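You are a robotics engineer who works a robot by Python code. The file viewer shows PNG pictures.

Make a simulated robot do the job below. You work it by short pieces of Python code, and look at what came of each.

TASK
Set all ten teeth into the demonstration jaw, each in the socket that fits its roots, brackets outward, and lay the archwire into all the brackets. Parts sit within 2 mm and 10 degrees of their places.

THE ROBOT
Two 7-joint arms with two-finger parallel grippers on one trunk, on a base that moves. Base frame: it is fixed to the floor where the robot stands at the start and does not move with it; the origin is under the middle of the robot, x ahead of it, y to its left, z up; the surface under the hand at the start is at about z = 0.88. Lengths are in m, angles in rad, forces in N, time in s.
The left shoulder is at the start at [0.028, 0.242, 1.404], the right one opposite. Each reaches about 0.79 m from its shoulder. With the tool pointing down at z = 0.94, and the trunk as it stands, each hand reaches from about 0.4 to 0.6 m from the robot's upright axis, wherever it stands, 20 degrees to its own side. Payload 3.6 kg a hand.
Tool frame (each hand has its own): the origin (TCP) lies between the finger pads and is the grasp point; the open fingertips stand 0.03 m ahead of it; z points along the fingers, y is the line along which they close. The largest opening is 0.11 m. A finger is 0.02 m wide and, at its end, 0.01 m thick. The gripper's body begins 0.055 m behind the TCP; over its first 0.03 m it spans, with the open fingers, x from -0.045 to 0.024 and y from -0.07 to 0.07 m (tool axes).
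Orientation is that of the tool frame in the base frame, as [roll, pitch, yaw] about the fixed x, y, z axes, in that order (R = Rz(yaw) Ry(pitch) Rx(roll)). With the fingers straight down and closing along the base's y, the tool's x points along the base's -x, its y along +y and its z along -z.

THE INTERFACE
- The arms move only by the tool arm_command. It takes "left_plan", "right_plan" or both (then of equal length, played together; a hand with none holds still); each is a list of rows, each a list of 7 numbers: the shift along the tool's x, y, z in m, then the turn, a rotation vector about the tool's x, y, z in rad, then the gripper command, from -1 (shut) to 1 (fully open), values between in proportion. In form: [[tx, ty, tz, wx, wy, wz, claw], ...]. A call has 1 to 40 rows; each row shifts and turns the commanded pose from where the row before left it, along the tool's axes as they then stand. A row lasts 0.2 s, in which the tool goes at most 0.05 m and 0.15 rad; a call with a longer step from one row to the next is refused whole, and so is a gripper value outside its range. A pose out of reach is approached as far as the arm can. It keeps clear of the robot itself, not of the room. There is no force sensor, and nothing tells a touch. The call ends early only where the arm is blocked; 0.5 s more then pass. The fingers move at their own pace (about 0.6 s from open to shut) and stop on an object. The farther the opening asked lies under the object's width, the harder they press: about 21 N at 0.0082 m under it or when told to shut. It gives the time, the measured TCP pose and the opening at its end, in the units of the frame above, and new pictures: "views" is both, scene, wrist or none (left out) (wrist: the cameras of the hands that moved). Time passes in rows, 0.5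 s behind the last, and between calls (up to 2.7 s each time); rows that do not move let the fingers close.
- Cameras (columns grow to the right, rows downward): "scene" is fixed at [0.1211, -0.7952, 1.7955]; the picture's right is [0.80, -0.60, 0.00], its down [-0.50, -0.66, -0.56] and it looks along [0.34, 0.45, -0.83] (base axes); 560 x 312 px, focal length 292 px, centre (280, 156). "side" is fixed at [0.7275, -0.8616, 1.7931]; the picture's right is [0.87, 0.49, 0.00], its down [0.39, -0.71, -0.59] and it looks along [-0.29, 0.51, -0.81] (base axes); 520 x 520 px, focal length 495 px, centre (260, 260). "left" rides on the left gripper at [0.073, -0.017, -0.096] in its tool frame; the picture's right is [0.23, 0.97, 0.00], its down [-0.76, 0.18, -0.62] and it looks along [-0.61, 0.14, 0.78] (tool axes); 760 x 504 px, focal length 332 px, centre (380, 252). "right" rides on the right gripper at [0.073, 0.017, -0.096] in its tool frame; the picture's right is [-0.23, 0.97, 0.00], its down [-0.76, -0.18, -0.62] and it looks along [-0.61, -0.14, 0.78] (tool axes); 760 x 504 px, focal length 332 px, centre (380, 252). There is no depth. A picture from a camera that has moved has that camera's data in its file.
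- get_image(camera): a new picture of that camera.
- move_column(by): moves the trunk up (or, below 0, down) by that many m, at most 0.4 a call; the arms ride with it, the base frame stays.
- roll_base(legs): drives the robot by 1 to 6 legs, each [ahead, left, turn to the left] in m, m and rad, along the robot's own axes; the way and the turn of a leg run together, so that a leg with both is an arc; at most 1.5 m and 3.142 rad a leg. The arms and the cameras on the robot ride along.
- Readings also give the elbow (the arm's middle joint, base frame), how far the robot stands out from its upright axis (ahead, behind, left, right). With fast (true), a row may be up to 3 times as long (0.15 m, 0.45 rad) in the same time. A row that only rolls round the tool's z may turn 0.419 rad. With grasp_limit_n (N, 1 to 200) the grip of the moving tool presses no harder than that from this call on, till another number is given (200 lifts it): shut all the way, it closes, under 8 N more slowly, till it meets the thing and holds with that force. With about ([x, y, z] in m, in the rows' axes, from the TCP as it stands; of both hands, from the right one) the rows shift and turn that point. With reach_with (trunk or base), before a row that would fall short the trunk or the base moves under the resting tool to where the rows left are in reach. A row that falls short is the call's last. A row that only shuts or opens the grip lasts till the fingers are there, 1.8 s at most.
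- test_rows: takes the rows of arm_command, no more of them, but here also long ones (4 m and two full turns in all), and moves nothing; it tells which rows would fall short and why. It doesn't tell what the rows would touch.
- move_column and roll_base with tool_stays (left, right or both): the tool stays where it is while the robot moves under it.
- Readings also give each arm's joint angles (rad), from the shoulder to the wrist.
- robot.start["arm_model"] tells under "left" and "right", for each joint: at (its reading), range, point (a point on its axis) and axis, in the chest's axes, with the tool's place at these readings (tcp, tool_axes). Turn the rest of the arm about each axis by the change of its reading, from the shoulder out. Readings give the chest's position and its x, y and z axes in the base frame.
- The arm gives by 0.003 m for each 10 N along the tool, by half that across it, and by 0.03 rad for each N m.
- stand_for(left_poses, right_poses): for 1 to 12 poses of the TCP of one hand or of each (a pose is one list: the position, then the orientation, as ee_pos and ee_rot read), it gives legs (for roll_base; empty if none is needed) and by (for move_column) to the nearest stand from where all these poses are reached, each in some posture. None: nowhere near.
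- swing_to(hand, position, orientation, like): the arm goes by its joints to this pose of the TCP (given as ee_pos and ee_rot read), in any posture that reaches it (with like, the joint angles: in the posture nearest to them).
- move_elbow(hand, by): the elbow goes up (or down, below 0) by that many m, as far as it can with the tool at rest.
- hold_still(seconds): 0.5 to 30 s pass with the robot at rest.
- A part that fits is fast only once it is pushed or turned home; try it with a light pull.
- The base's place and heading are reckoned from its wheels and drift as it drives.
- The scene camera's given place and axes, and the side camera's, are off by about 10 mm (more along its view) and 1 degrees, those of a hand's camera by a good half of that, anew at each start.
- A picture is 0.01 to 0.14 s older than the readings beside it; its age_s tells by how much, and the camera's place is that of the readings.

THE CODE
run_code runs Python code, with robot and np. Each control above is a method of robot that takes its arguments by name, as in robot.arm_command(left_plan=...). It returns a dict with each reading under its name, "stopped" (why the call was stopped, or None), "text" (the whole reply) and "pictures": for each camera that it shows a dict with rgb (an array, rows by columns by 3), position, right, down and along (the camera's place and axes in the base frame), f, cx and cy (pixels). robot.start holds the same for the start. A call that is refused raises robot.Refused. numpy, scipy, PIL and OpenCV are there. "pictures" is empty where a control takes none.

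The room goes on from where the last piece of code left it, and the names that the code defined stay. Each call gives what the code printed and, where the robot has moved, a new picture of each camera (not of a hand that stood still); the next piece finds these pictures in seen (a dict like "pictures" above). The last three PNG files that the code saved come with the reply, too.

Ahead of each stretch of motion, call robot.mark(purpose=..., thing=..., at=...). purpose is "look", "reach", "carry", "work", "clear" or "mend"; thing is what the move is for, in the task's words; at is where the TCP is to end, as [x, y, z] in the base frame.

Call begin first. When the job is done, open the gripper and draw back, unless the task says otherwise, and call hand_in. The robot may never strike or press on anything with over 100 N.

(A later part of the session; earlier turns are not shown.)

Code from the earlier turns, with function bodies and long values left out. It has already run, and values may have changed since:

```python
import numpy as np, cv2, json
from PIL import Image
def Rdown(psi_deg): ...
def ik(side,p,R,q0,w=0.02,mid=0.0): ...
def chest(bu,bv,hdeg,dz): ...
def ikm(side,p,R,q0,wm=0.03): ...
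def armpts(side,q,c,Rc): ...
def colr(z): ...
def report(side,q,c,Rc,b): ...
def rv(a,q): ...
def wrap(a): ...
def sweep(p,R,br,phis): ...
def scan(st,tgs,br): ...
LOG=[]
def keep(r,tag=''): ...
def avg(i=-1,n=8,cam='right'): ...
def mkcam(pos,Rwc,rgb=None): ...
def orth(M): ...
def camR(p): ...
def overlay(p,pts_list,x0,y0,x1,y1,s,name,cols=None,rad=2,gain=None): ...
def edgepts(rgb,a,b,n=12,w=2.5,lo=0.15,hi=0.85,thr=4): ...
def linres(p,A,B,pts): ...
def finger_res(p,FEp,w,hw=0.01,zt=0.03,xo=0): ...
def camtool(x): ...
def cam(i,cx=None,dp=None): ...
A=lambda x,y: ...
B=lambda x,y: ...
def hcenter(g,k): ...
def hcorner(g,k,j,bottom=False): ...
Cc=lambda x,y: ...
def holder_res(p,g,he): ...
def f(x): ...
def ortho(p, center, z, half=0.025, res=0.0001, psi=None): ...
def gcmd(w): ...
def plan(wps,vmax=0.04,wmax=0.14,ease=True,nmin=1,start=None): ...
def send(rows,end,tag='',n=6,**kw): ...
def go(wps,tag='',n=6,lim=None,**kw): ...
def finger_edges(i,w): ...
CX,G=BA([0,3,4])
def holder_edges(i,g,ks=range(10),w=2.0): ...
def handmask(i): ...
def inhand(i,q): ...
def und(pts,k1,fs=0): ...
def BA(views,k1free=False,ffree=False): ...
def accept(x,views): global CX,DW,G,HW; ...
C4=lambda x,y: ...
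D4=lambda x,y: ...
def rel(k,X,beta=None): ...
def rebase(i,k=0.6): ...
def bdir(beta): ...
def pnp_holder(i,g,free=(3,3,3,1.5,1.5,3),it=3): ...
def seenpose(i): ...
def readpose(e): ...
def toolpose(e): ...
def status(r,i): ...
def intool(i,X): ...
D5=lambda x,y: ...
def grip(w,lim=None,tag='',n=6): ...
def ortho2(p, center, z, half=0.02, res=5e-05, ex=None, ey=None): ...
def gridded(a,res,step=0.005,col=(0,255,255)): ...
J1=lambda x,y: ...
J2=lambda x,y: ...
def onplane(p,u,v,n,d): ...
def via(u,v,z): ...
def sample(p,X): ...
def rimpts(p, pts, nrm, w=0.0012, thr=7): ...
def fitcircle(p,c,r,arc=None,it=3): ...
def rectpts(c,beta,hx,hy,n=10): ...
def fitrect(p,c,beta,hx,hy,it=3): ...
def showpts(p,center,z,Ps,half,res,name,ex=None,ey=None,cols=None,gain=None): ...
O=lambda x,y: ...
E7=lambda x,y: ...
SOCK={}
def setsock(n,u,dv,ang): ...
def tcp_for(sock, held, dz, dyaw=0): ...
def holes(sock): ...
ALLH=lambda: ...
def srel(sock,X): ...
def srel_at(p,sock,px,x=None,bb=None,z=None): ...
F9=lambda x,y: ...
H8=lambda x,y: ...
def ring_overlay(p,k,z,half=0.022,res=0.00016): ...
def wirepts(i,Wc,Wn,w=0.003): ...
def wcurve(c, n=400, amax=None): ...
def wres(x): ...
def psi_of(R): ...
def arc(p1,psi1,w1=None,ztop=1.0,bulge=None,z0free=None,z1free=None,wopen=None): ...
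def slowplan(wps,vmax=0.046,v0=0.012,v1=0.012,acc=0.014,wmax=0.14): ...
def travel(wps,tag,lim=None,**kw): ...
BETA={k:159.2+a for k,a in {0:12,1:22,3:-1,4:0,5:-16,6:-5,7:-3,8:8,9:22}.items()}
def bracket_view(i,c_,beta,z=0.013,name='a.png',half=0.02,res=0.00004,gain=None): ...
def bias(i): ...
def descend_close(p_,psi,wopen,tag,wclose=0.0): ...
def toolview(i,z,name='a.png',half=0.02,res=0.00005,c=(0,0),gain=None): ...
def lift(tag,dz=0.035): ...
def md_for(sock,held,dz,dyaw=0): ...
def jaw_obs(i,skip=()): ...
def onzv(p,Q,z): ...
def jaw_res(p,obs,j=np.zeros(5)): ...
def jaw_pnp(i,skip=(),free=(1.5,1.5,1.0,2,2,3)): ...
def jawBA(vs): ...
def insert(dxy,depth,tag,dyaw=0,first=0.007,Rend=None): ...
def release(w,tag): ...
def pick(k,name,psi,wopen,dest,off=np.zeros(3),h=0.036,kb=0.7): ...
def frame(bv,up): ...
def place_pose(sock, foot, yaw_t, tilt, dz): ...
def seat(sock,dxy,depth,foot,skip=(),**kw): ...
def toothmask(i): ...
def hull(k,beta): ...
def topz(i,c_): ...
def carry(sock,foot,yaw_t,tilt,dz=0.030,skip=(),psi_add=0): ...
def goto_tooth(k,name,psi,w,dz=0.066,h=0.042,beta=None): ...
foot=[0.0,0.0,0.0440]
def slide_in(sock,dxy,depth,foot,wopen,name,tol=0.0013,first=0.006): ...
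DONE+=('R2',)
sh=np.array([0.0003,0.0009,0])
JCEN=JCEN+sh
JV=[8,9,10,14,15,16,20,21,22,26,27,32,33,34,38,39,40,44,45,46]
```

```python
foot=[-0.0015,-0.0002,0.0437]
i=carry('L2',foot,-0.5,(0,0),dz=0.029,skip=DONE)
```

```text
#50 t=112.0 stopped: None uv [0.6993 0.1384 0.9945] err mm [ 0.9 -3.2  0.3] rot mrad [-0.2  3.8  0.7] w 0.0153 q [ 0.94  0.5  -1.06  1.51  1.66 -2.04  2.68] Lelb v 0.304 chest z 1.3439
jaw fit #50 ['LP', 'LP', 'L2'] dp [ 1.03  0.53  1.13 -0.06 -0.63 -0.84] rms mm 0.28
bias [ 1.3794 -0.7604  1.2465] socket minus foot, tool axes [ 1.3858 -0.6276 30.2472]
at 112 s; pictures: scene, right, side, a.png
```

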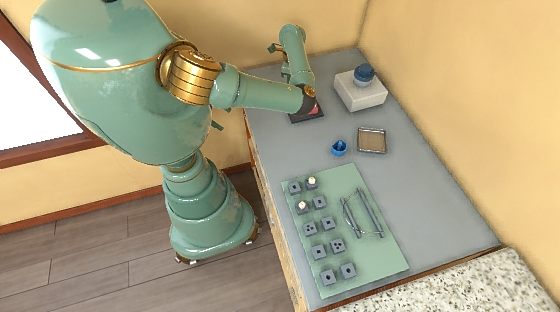

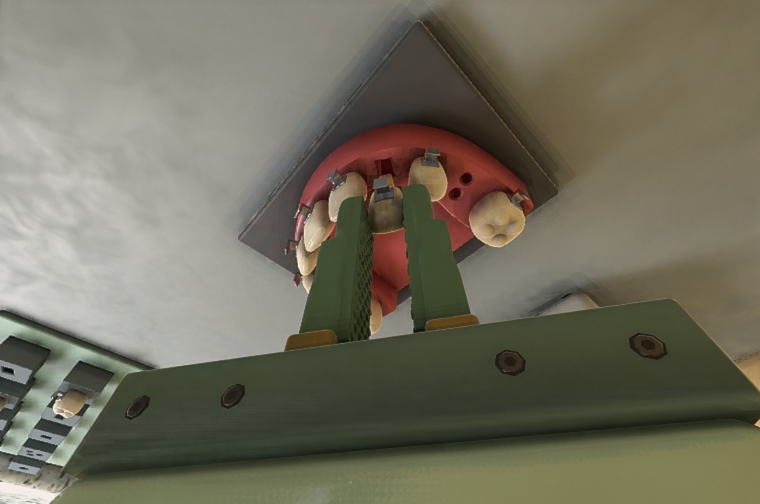

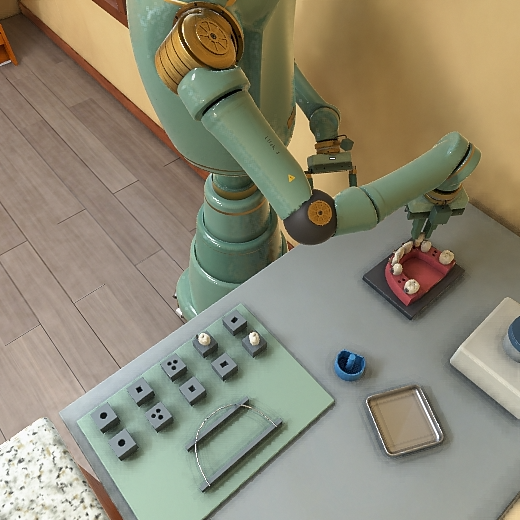

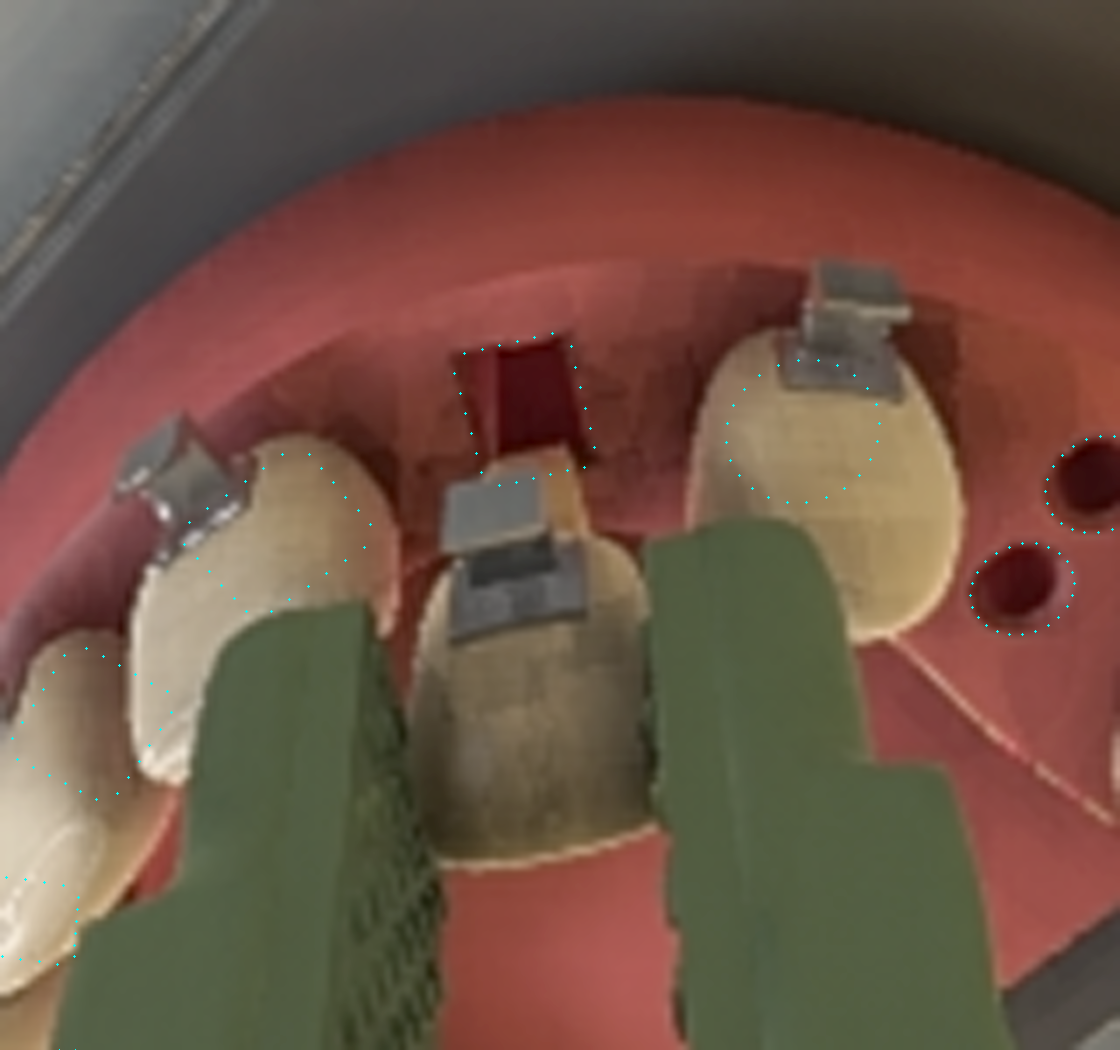

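```python
i=slide_in('L2',(1.3,-0.4),0.0154,foot,0.0215,'second lateral incisor')
```

```text
#51 t=113.3 stopped: None uv [0.6966 0.1391 0.9793] err mm [-0.3 -2.4  0.5] rot mrad [ 0.8  3.2 -0.1] w 0.0153 q [ 0.91  0.48 -1.06  1.49  1.62 -2.    2.65] Lelb v 0.304 chest z 1.3439
jaw fit #51 ['LP', 'LP'] dp [ 0.37  0.9   0.59 -0.16 -0.26  0.42] rms mm 0.25
socket in tool [-2.6547  0.0878 58.092 ]
#52 t=113.9 stopped: None uv [0.6966 0.1389 0.9795] err mm [-0.4 -2.6  0.7] rot mrad [0.9 3.  0.1] w 0.0215 q [ 0.91  0.48 -1.06  1.49  1.62 -2.    2.65] Lelb v 0.304 chest z 1.3439
at 114 s; pictures: scene, right, side, a.png
```

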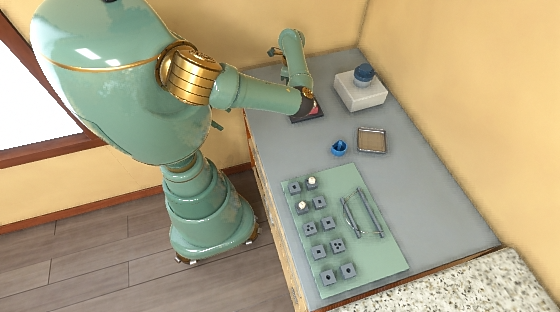

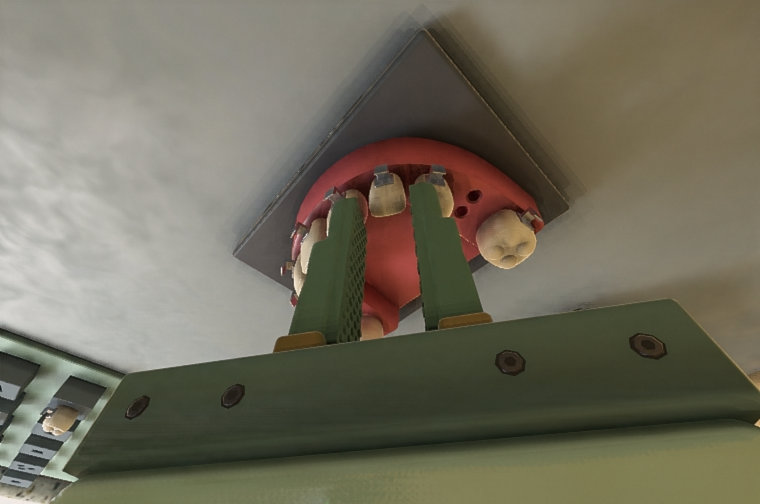

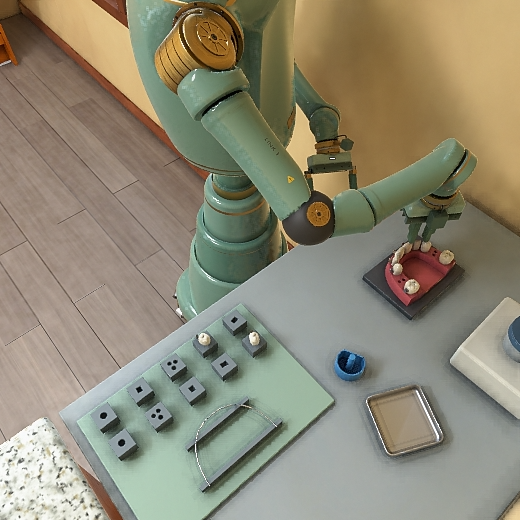

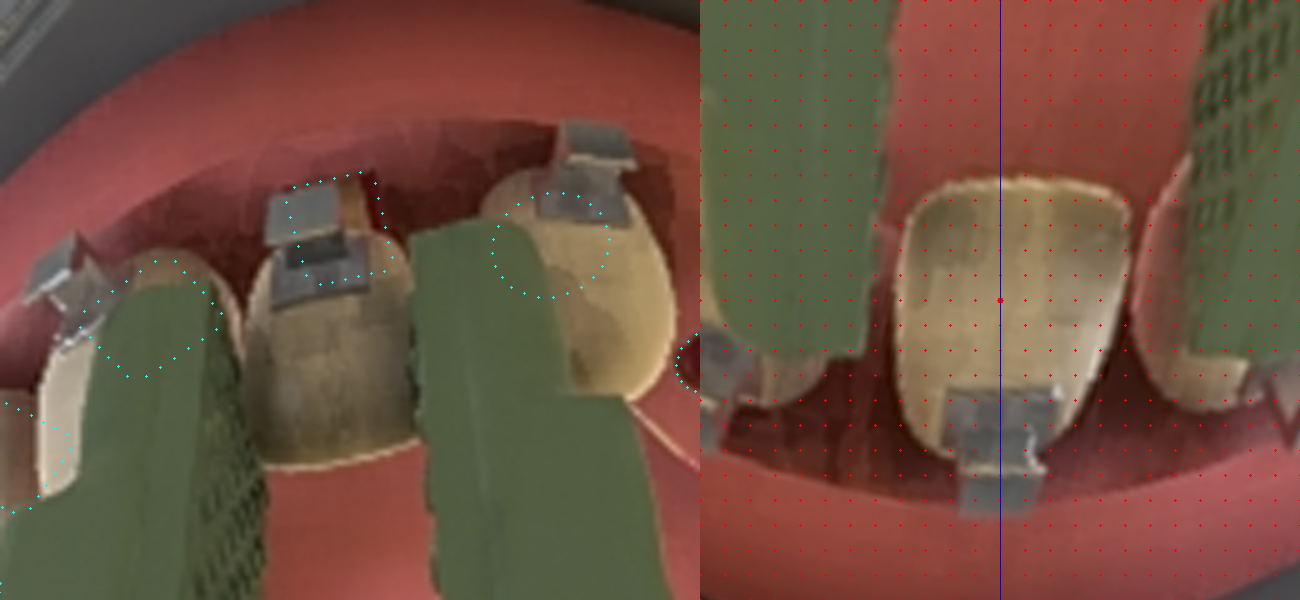

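```python
DONE+=('L2',)
i=goto_tooth(1,'first premolar',BETA[1],0.033)
```

```text
#53 t=117.3 stopped: None uv [ 0.5736 -0.349   0.98  ] err mm [-2.3 -0.8  2.1] rot mrad [ 0.3  0.3 -2.1] w 0.0324 q [ 0.26  1.99 -1.45  2.18  1.22 -0.43  0.84] Lelb v 0.301 chest z 1.3433
(array([-0.7374,  0.6629,  1.527 ,  2.2013, -0.4139, -1.6599]), np.float64(0.41855891906592274), 294) bias [-1.6684  0.3345  2.3775]
at 117 s; pictures: scene, right, side, a.png
```

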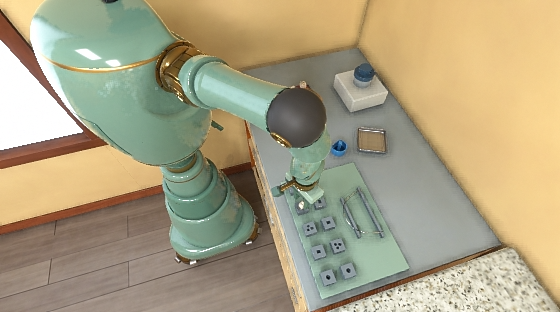

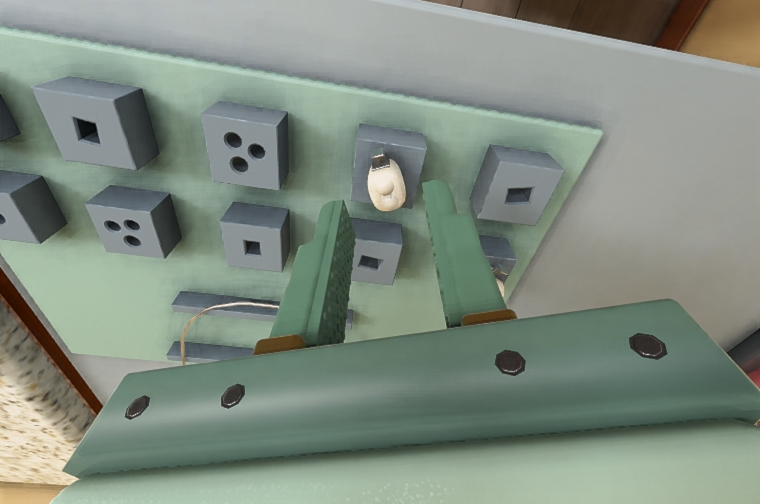

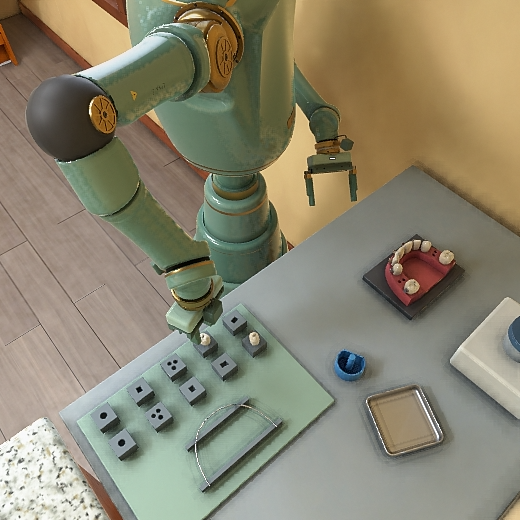

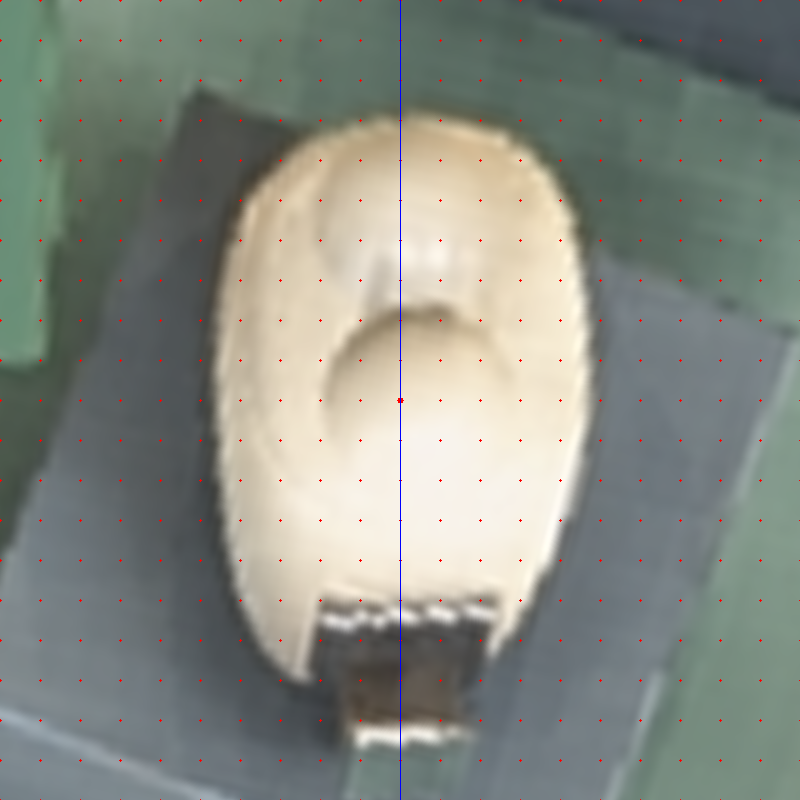

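```python
held=pick(1,'first premolar',183.5,0.026,'RP',h=0.0422,kb=0.8)
```

```text
#54 t=118.7 stopped: None uv [ 0.5769 -0.3486  0.9532] err mm [-0.4 -1.3  1.1] rot mrad [ 3.1  1.7 -5. ] w 0.0167 q [ 0.27  1.91 -1.47  2.12  1.16 -0.44  0.86] Lelb v 0.301 chest z 1.3433
holder top in tool [ 0.9137  0.1753 41.9547]
#55 t=119.7 stopped: None uv [ 0.5768 -0.3473  0.9882] err mm [-0.1 -0.   1.1] rot mrad [ 2.5  2.1 -3. ] w 0.0167 q [ 0.26  2.02 -1.43  2.19  1.29 -0.44  0.75] Lelb v 0.301 chest z 1.3441
at 120 s; pictures: scene, right, side, a.png
```

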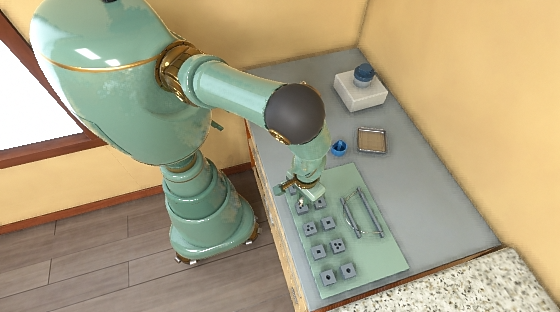

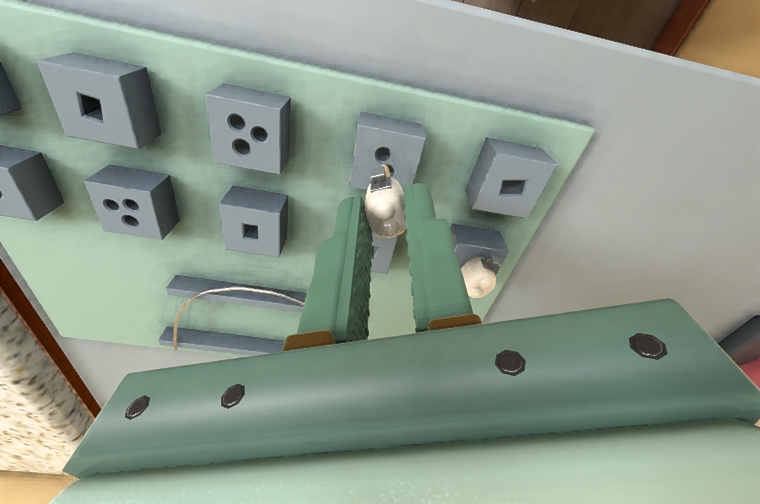

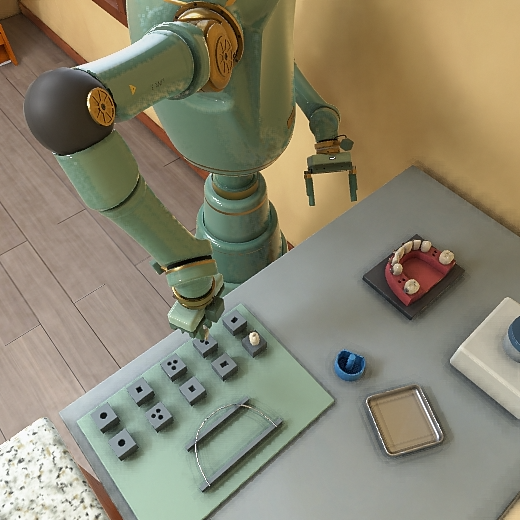

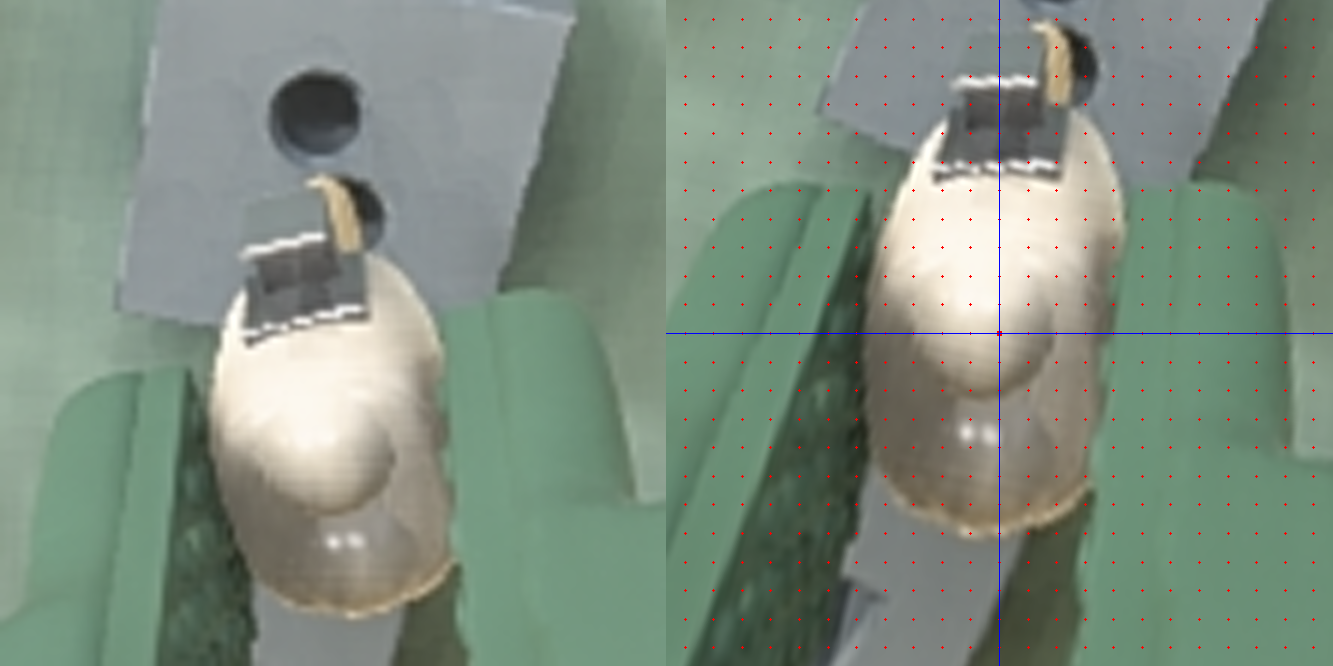

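```python
foot=[0.0009,-0.0001,0.0420]
i=carry('RP',foot,-0.5,(0,0),dz=0.028,skip=DONE)
```

```text
#56 t=123.1 stopped: None uv [0.7375 0.0514 0.992 ] err mm [0.3 0.3 0.5] rot mrad [ 1.4  0.7 -3.9] w 0.0167 q [ 0.71  0.64 -0.73  1.62  1.65 -2.18  0.67] Lelb v 0.305 chest z 1.3433
jaw fit #56 ['RP'] dp [ 0.57 -0.32 -0.59 -0.06 -0.02  0.02] rms mm 0.36
bias [ 0.6849 -0.2231 -0.3744] socket minus foot, tool axes [ 0.257   0.6414 27.6256]
at 123 s; pictures: scene, right, side, a.png
```

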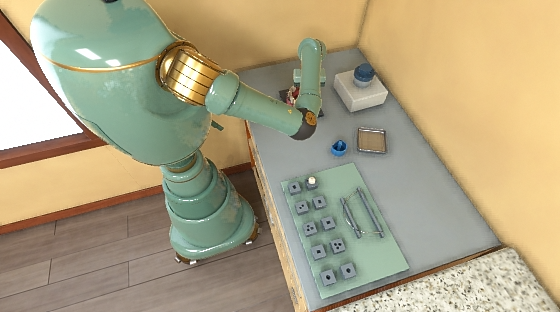

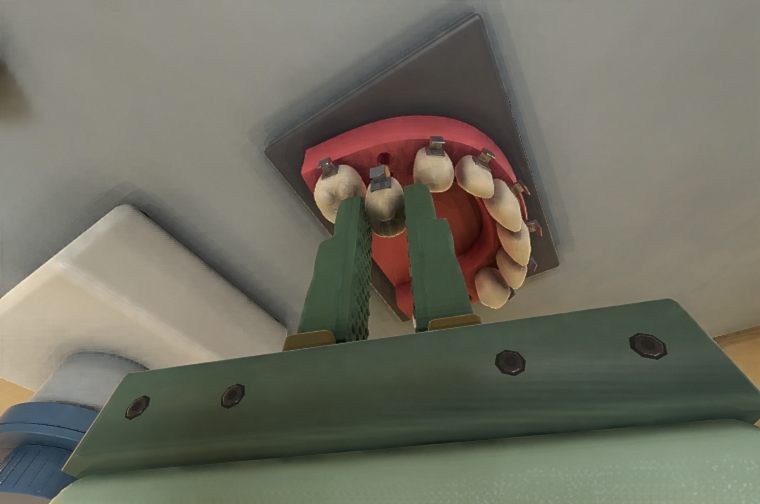

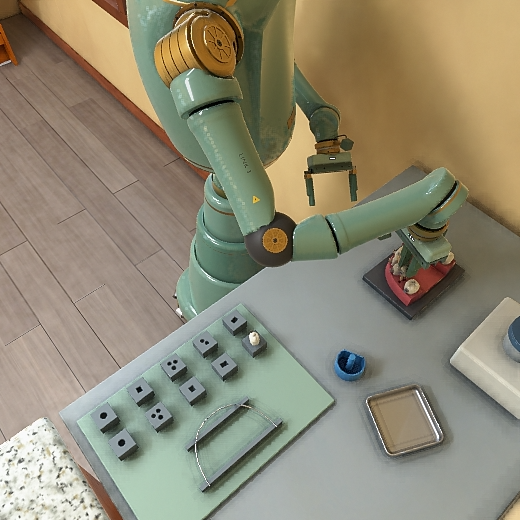

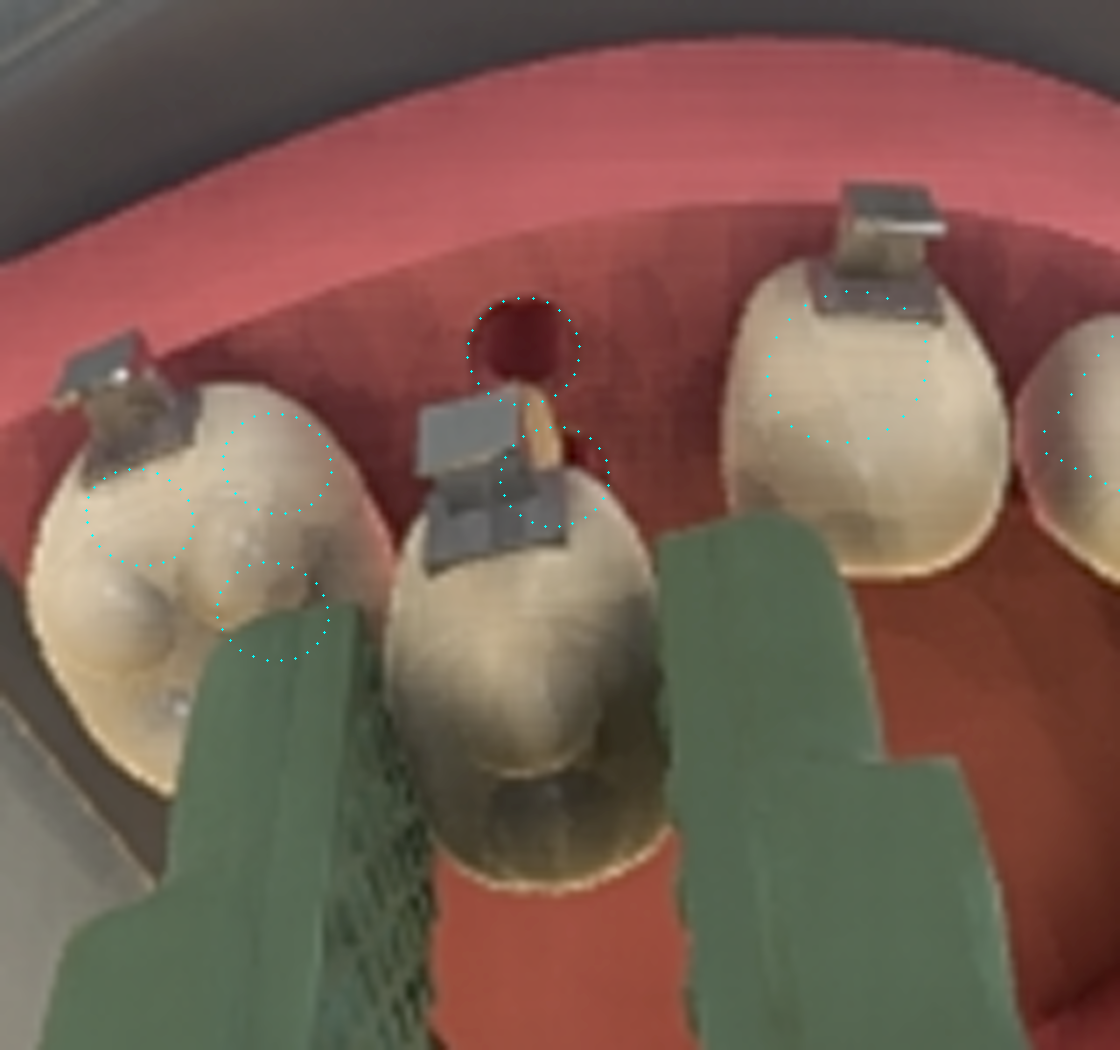

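```python
def slide_in(sock,dxy,depth,foot,wopen,name,tol=0.0013,first=0.005):
    i=insert(dxy,depth,sock+' part',first=first);LOG[i]['contact']=False;LOG[i]['dp']=LOG[i-1]['dp']*np.array([1,1,.5,1,1,1]);jaw_pnp(i,skip=DONE);sk=intool(i,SOCK[sock][0]);print('socket in tool',sk*1e3)
    a1=overlay(cam(i),[ALLH()],320,135,460,255,5,None,cols=[(0,255,255)],rad=1,gain=0.8)
    if abs(sk[0]-foot[0])<tol and abs(sk[1]-foot[1])<tol:
        i=release(wopen,name);LOG[i]['dp']=LOG[i-1]['dp'].copy()
        a1=np.concatenate([a1,bracket_view(i,SOCK[sock][0],SOCK[sock][1],name=None,res=0.00008,half=0.024,gain=0.8)[:600]],1)
    Image.fromarray(a1).save('a.png');return i
i=slide_in('RP',(0.2,0.6),0.0126,foot,0.0222,'first premolar')
```

```text
#57 t=124.2 stopped: None uv [0.7373 0.0515 0.9801] err mm [0.7 0.2 1.2] rot mrad [ 0.3 -0.4 -5.1] w 0.0167 q [ 0.69  0.63 -0.73  1.6   1.6  -2.14  0.63] Lelb v 0.305 chest z 1.3433
no holes
socket in tool [ 1.0421  0.1298 57.5842]
#58 t=125.1 stopped: None uv [0.737  0.0515 0.9804] err mm [0.4 0.3 1.5] rot mrad [ 0.  -0.2 -4.6] w 0.023 q [ 0.69  0.63 -0.73  1.6   1.6  -2.14  0.64] Lelb v 0.305 chest z 1.3433
at 125 s; pictures: scene, right, side, a.png
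```

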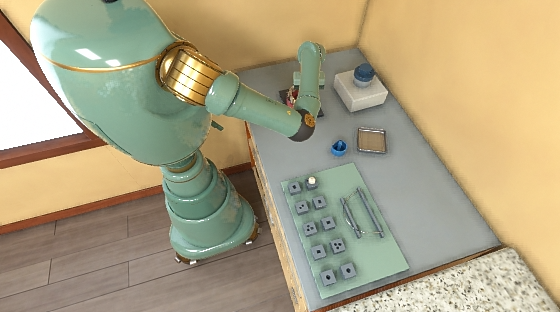

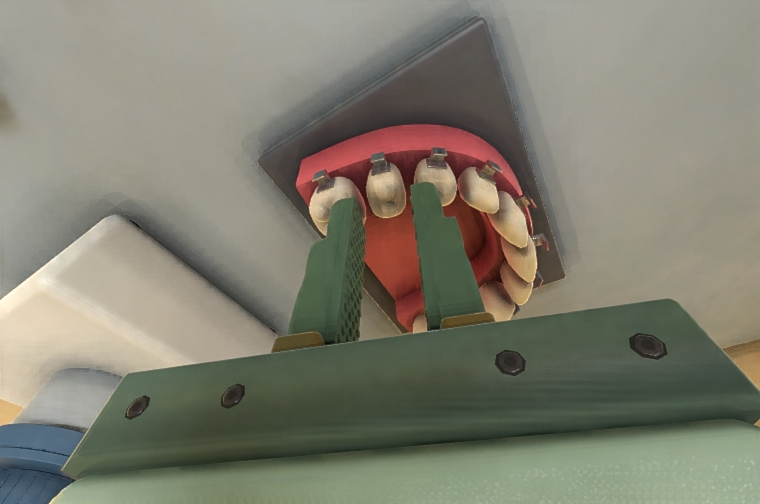

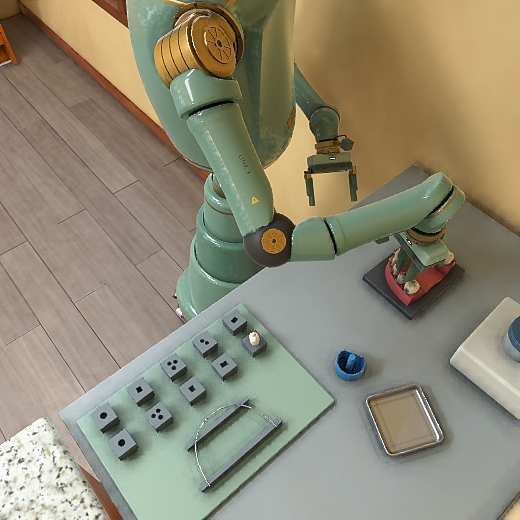

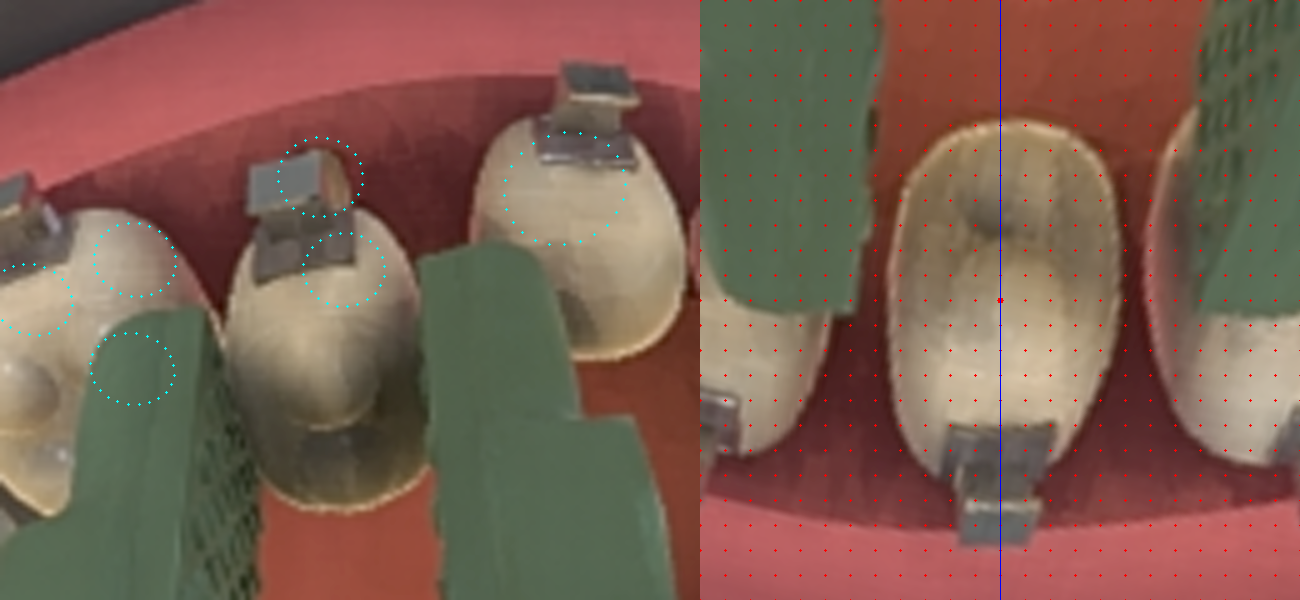

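```python
DONE+=('RP',)
bracket_view(41,hcenter(G,5)[0],143,name='b.png',res=0.00007);bracket_view(35,hcenter(G,5)[0],143,name='c.png',res=0.00007)
i=goto_tooth(5,'second premolar',BETA[5]+180,0.033)
```

```text
#59 t=128.7 stopped: None uv [ 0.6368 -0.2718  0.9788] err mm [-0.6  1.3  0.9] rot mrad [2.  1.9 2.8] w 0.033 q [-0.86  0.96  0.59  2.13  1.58 -1.74 -1.6 ] Lelb v 0.299 chest z 1.343
(array([ 0.5243, -0.4774,  0.9735,  0.9019,  0.5188,  0.8206]), np.float64(0.4058405621637367), 75) bias [0.286  0.0594 1.3511]
at 129 s; pictures: scene, right, side, b.png, c.png, a.png
```

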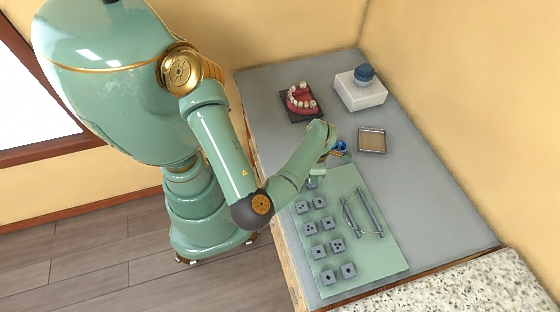

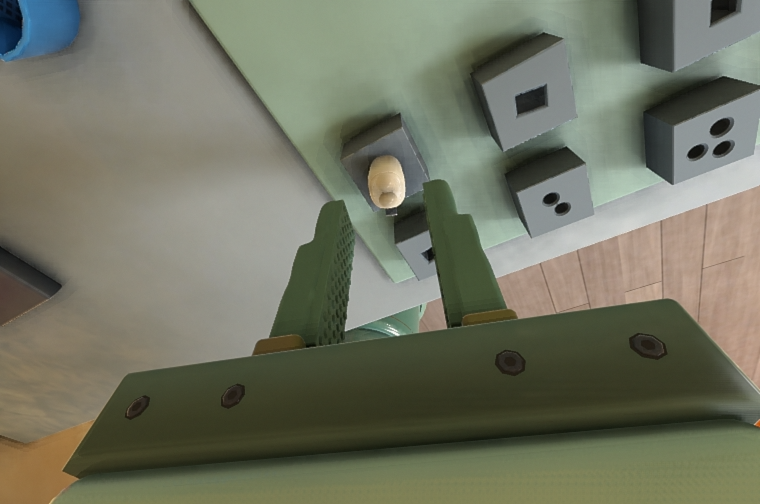

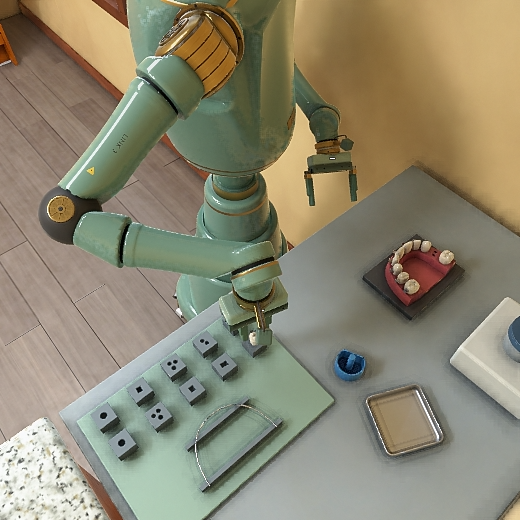

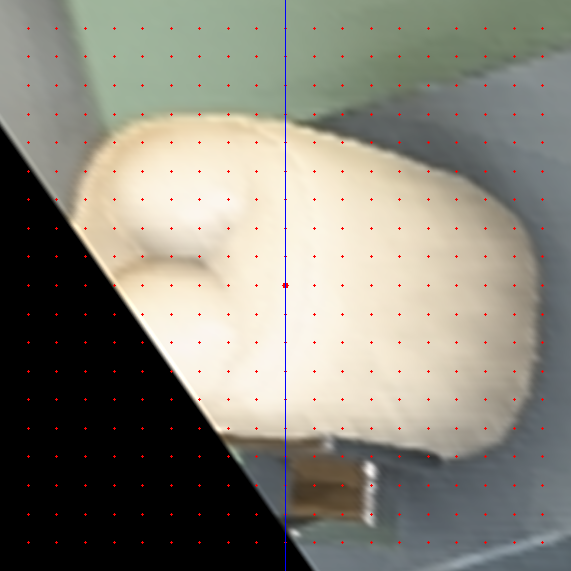

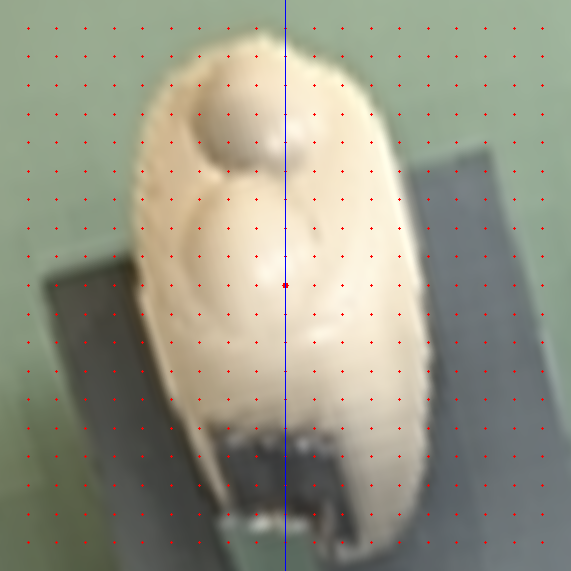

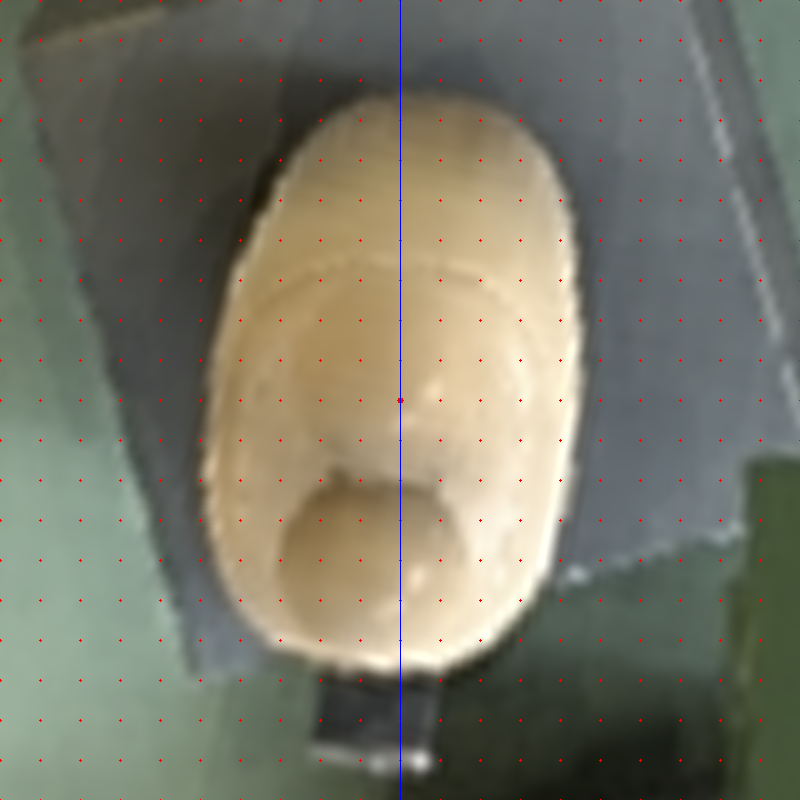

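```python
held=pick(5,'second premolar',318.4,0.026,'LP',h=0.0424,kb=0.7)
```

```text
#60 t=130.3 stopped: None uv [ 0.6361 -0.2734  0.9553] err mm [-1.6  0.1  2. ] rot mrad [-0.9  1.5 -3.6] w 0.0159 q [-0.82  0.94  0.5   2.08  1.5  -1.68 -1.55] Lelb v 0.299 chest z 1.343
holder top in tool [-0.2776 -0.5558 42.8786]
#61 t=131.3 stopped: None uv [ 0.6357 -0.2735  0.9904] err mm [-2.   0.2  2.1] rot mrad [-0.1  1.1 -3.8] w 0.0159 q [-0.9   0.97  0.64  2.15  1.61 -1.75 -1.49] Lelb v 0.299 chest z 1.343
at 131 s; pictures: scene, right, side, a.png
```

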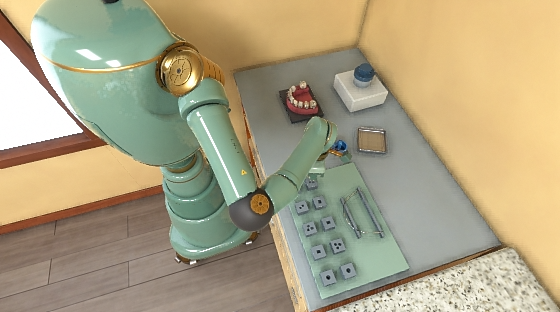

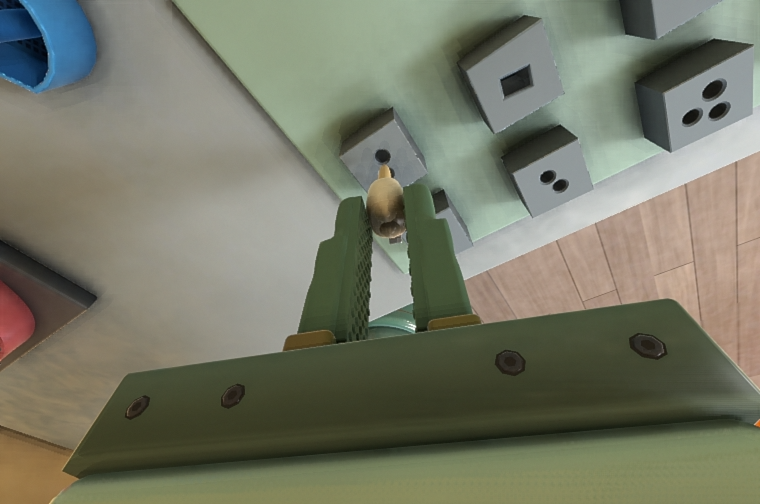

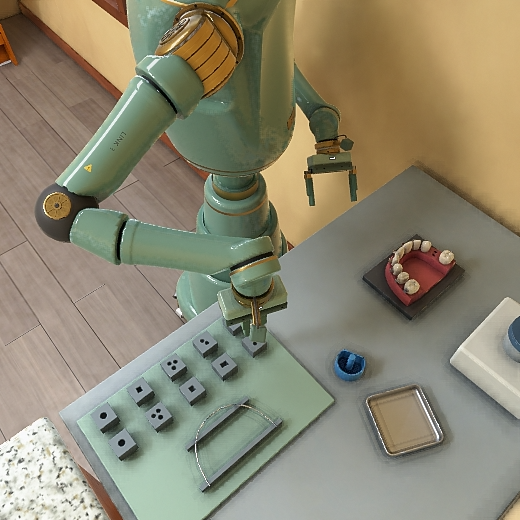

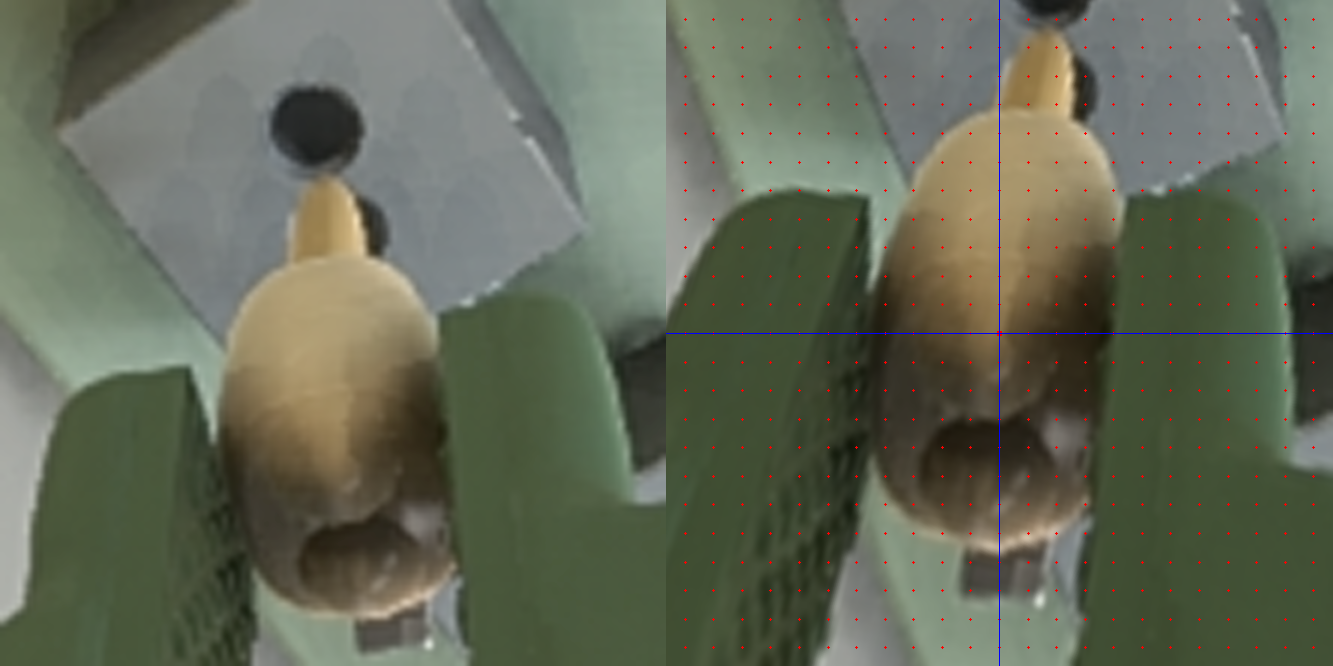

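```python
foot=[-0.0002,0.0001,0.0429]
i=carry('LP',foot,180.0,(1.2,0),dz=0.028,skip=DONE)
```

```text
#62 t=135.2 stopped: None uv [0.7386 0.1601 0.9941] err mm [ 0.3 -0.6  1.7] rot mrad [-0.7 -1.7  0.5] w 0.0159 q [ 0.87  0.33 -0.78  1.29  1.51 -2.15  0.06] Lelb v 0.3 chest z 1.345
jaw fit #62 ['LP', 'LP'] dp [ 0.54  0.07 -0.5  -0.09 -0.04  0.32] rms mm 0.42
bias [ 0.6726 -0.1776  0.1903] socket minus foot, tool axes [ 0.4504  0.7373 28.186 ]
at 135 s; pictures: scene, right, side, a.png
```

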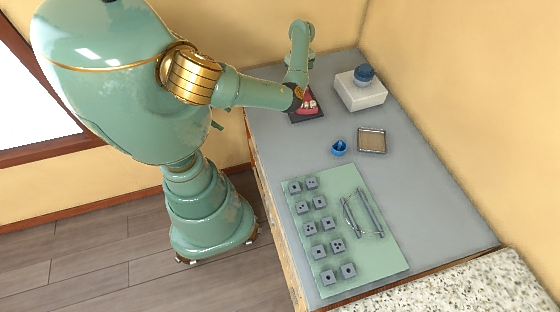

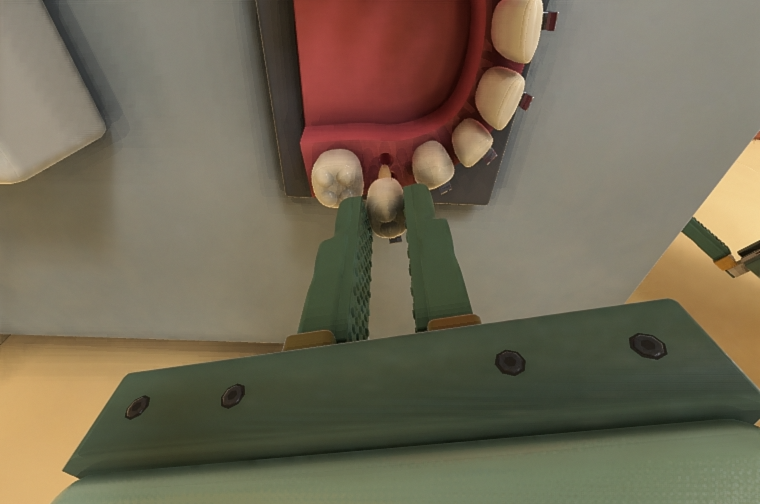

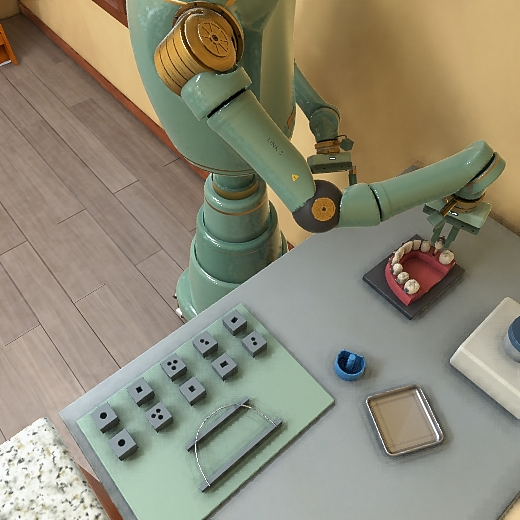

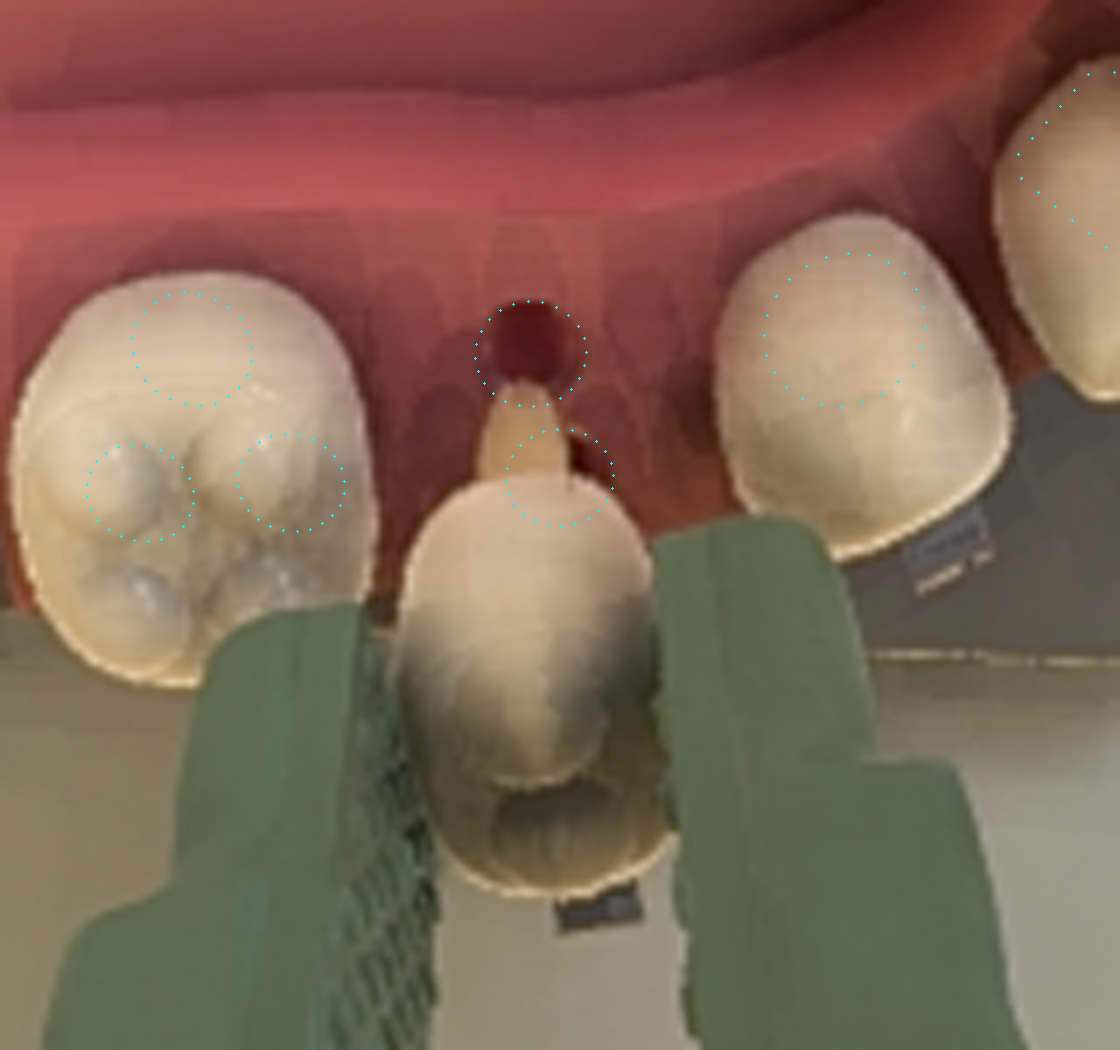

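```python
i=slide_in('LP',(-0.1,0.6),0.0138,foot,0.0222,'second premolar')
```

```text
#63 t=136.1 stopped: None uv [0.7383 0.1601 0.9799] err mm [ 0.7 -0.6  1.3] rot mrad [ 0.6 -0.6  1.1] w 0.0159 q [ 0.85  0.32 -0.78  1.26  1.46 -2.1   0.02] Lelb v 0.3 chest z 1.345
jaw fit #63 ['LP'] dp [ 1.04 -0.01 -0.47 -0.06 -0.08  0.01] rms mm 0.3
socket in tool [ 0.0646  0.8607 57.1528]
#64 t=136.7 stopped: None uv [0.7385 0.1599 0.9798] err mm [ 0.8 -0.9  1.2] rot mrad [ 0.6 -0.9  1.1] w 0.0223 q [ 0.85  0.32 -0.78  1.26  1.46 -2.1   0.02] Lelb v 0.3 chest z 1.345
at 137 s; pictures: scene, right, side, a.png
```

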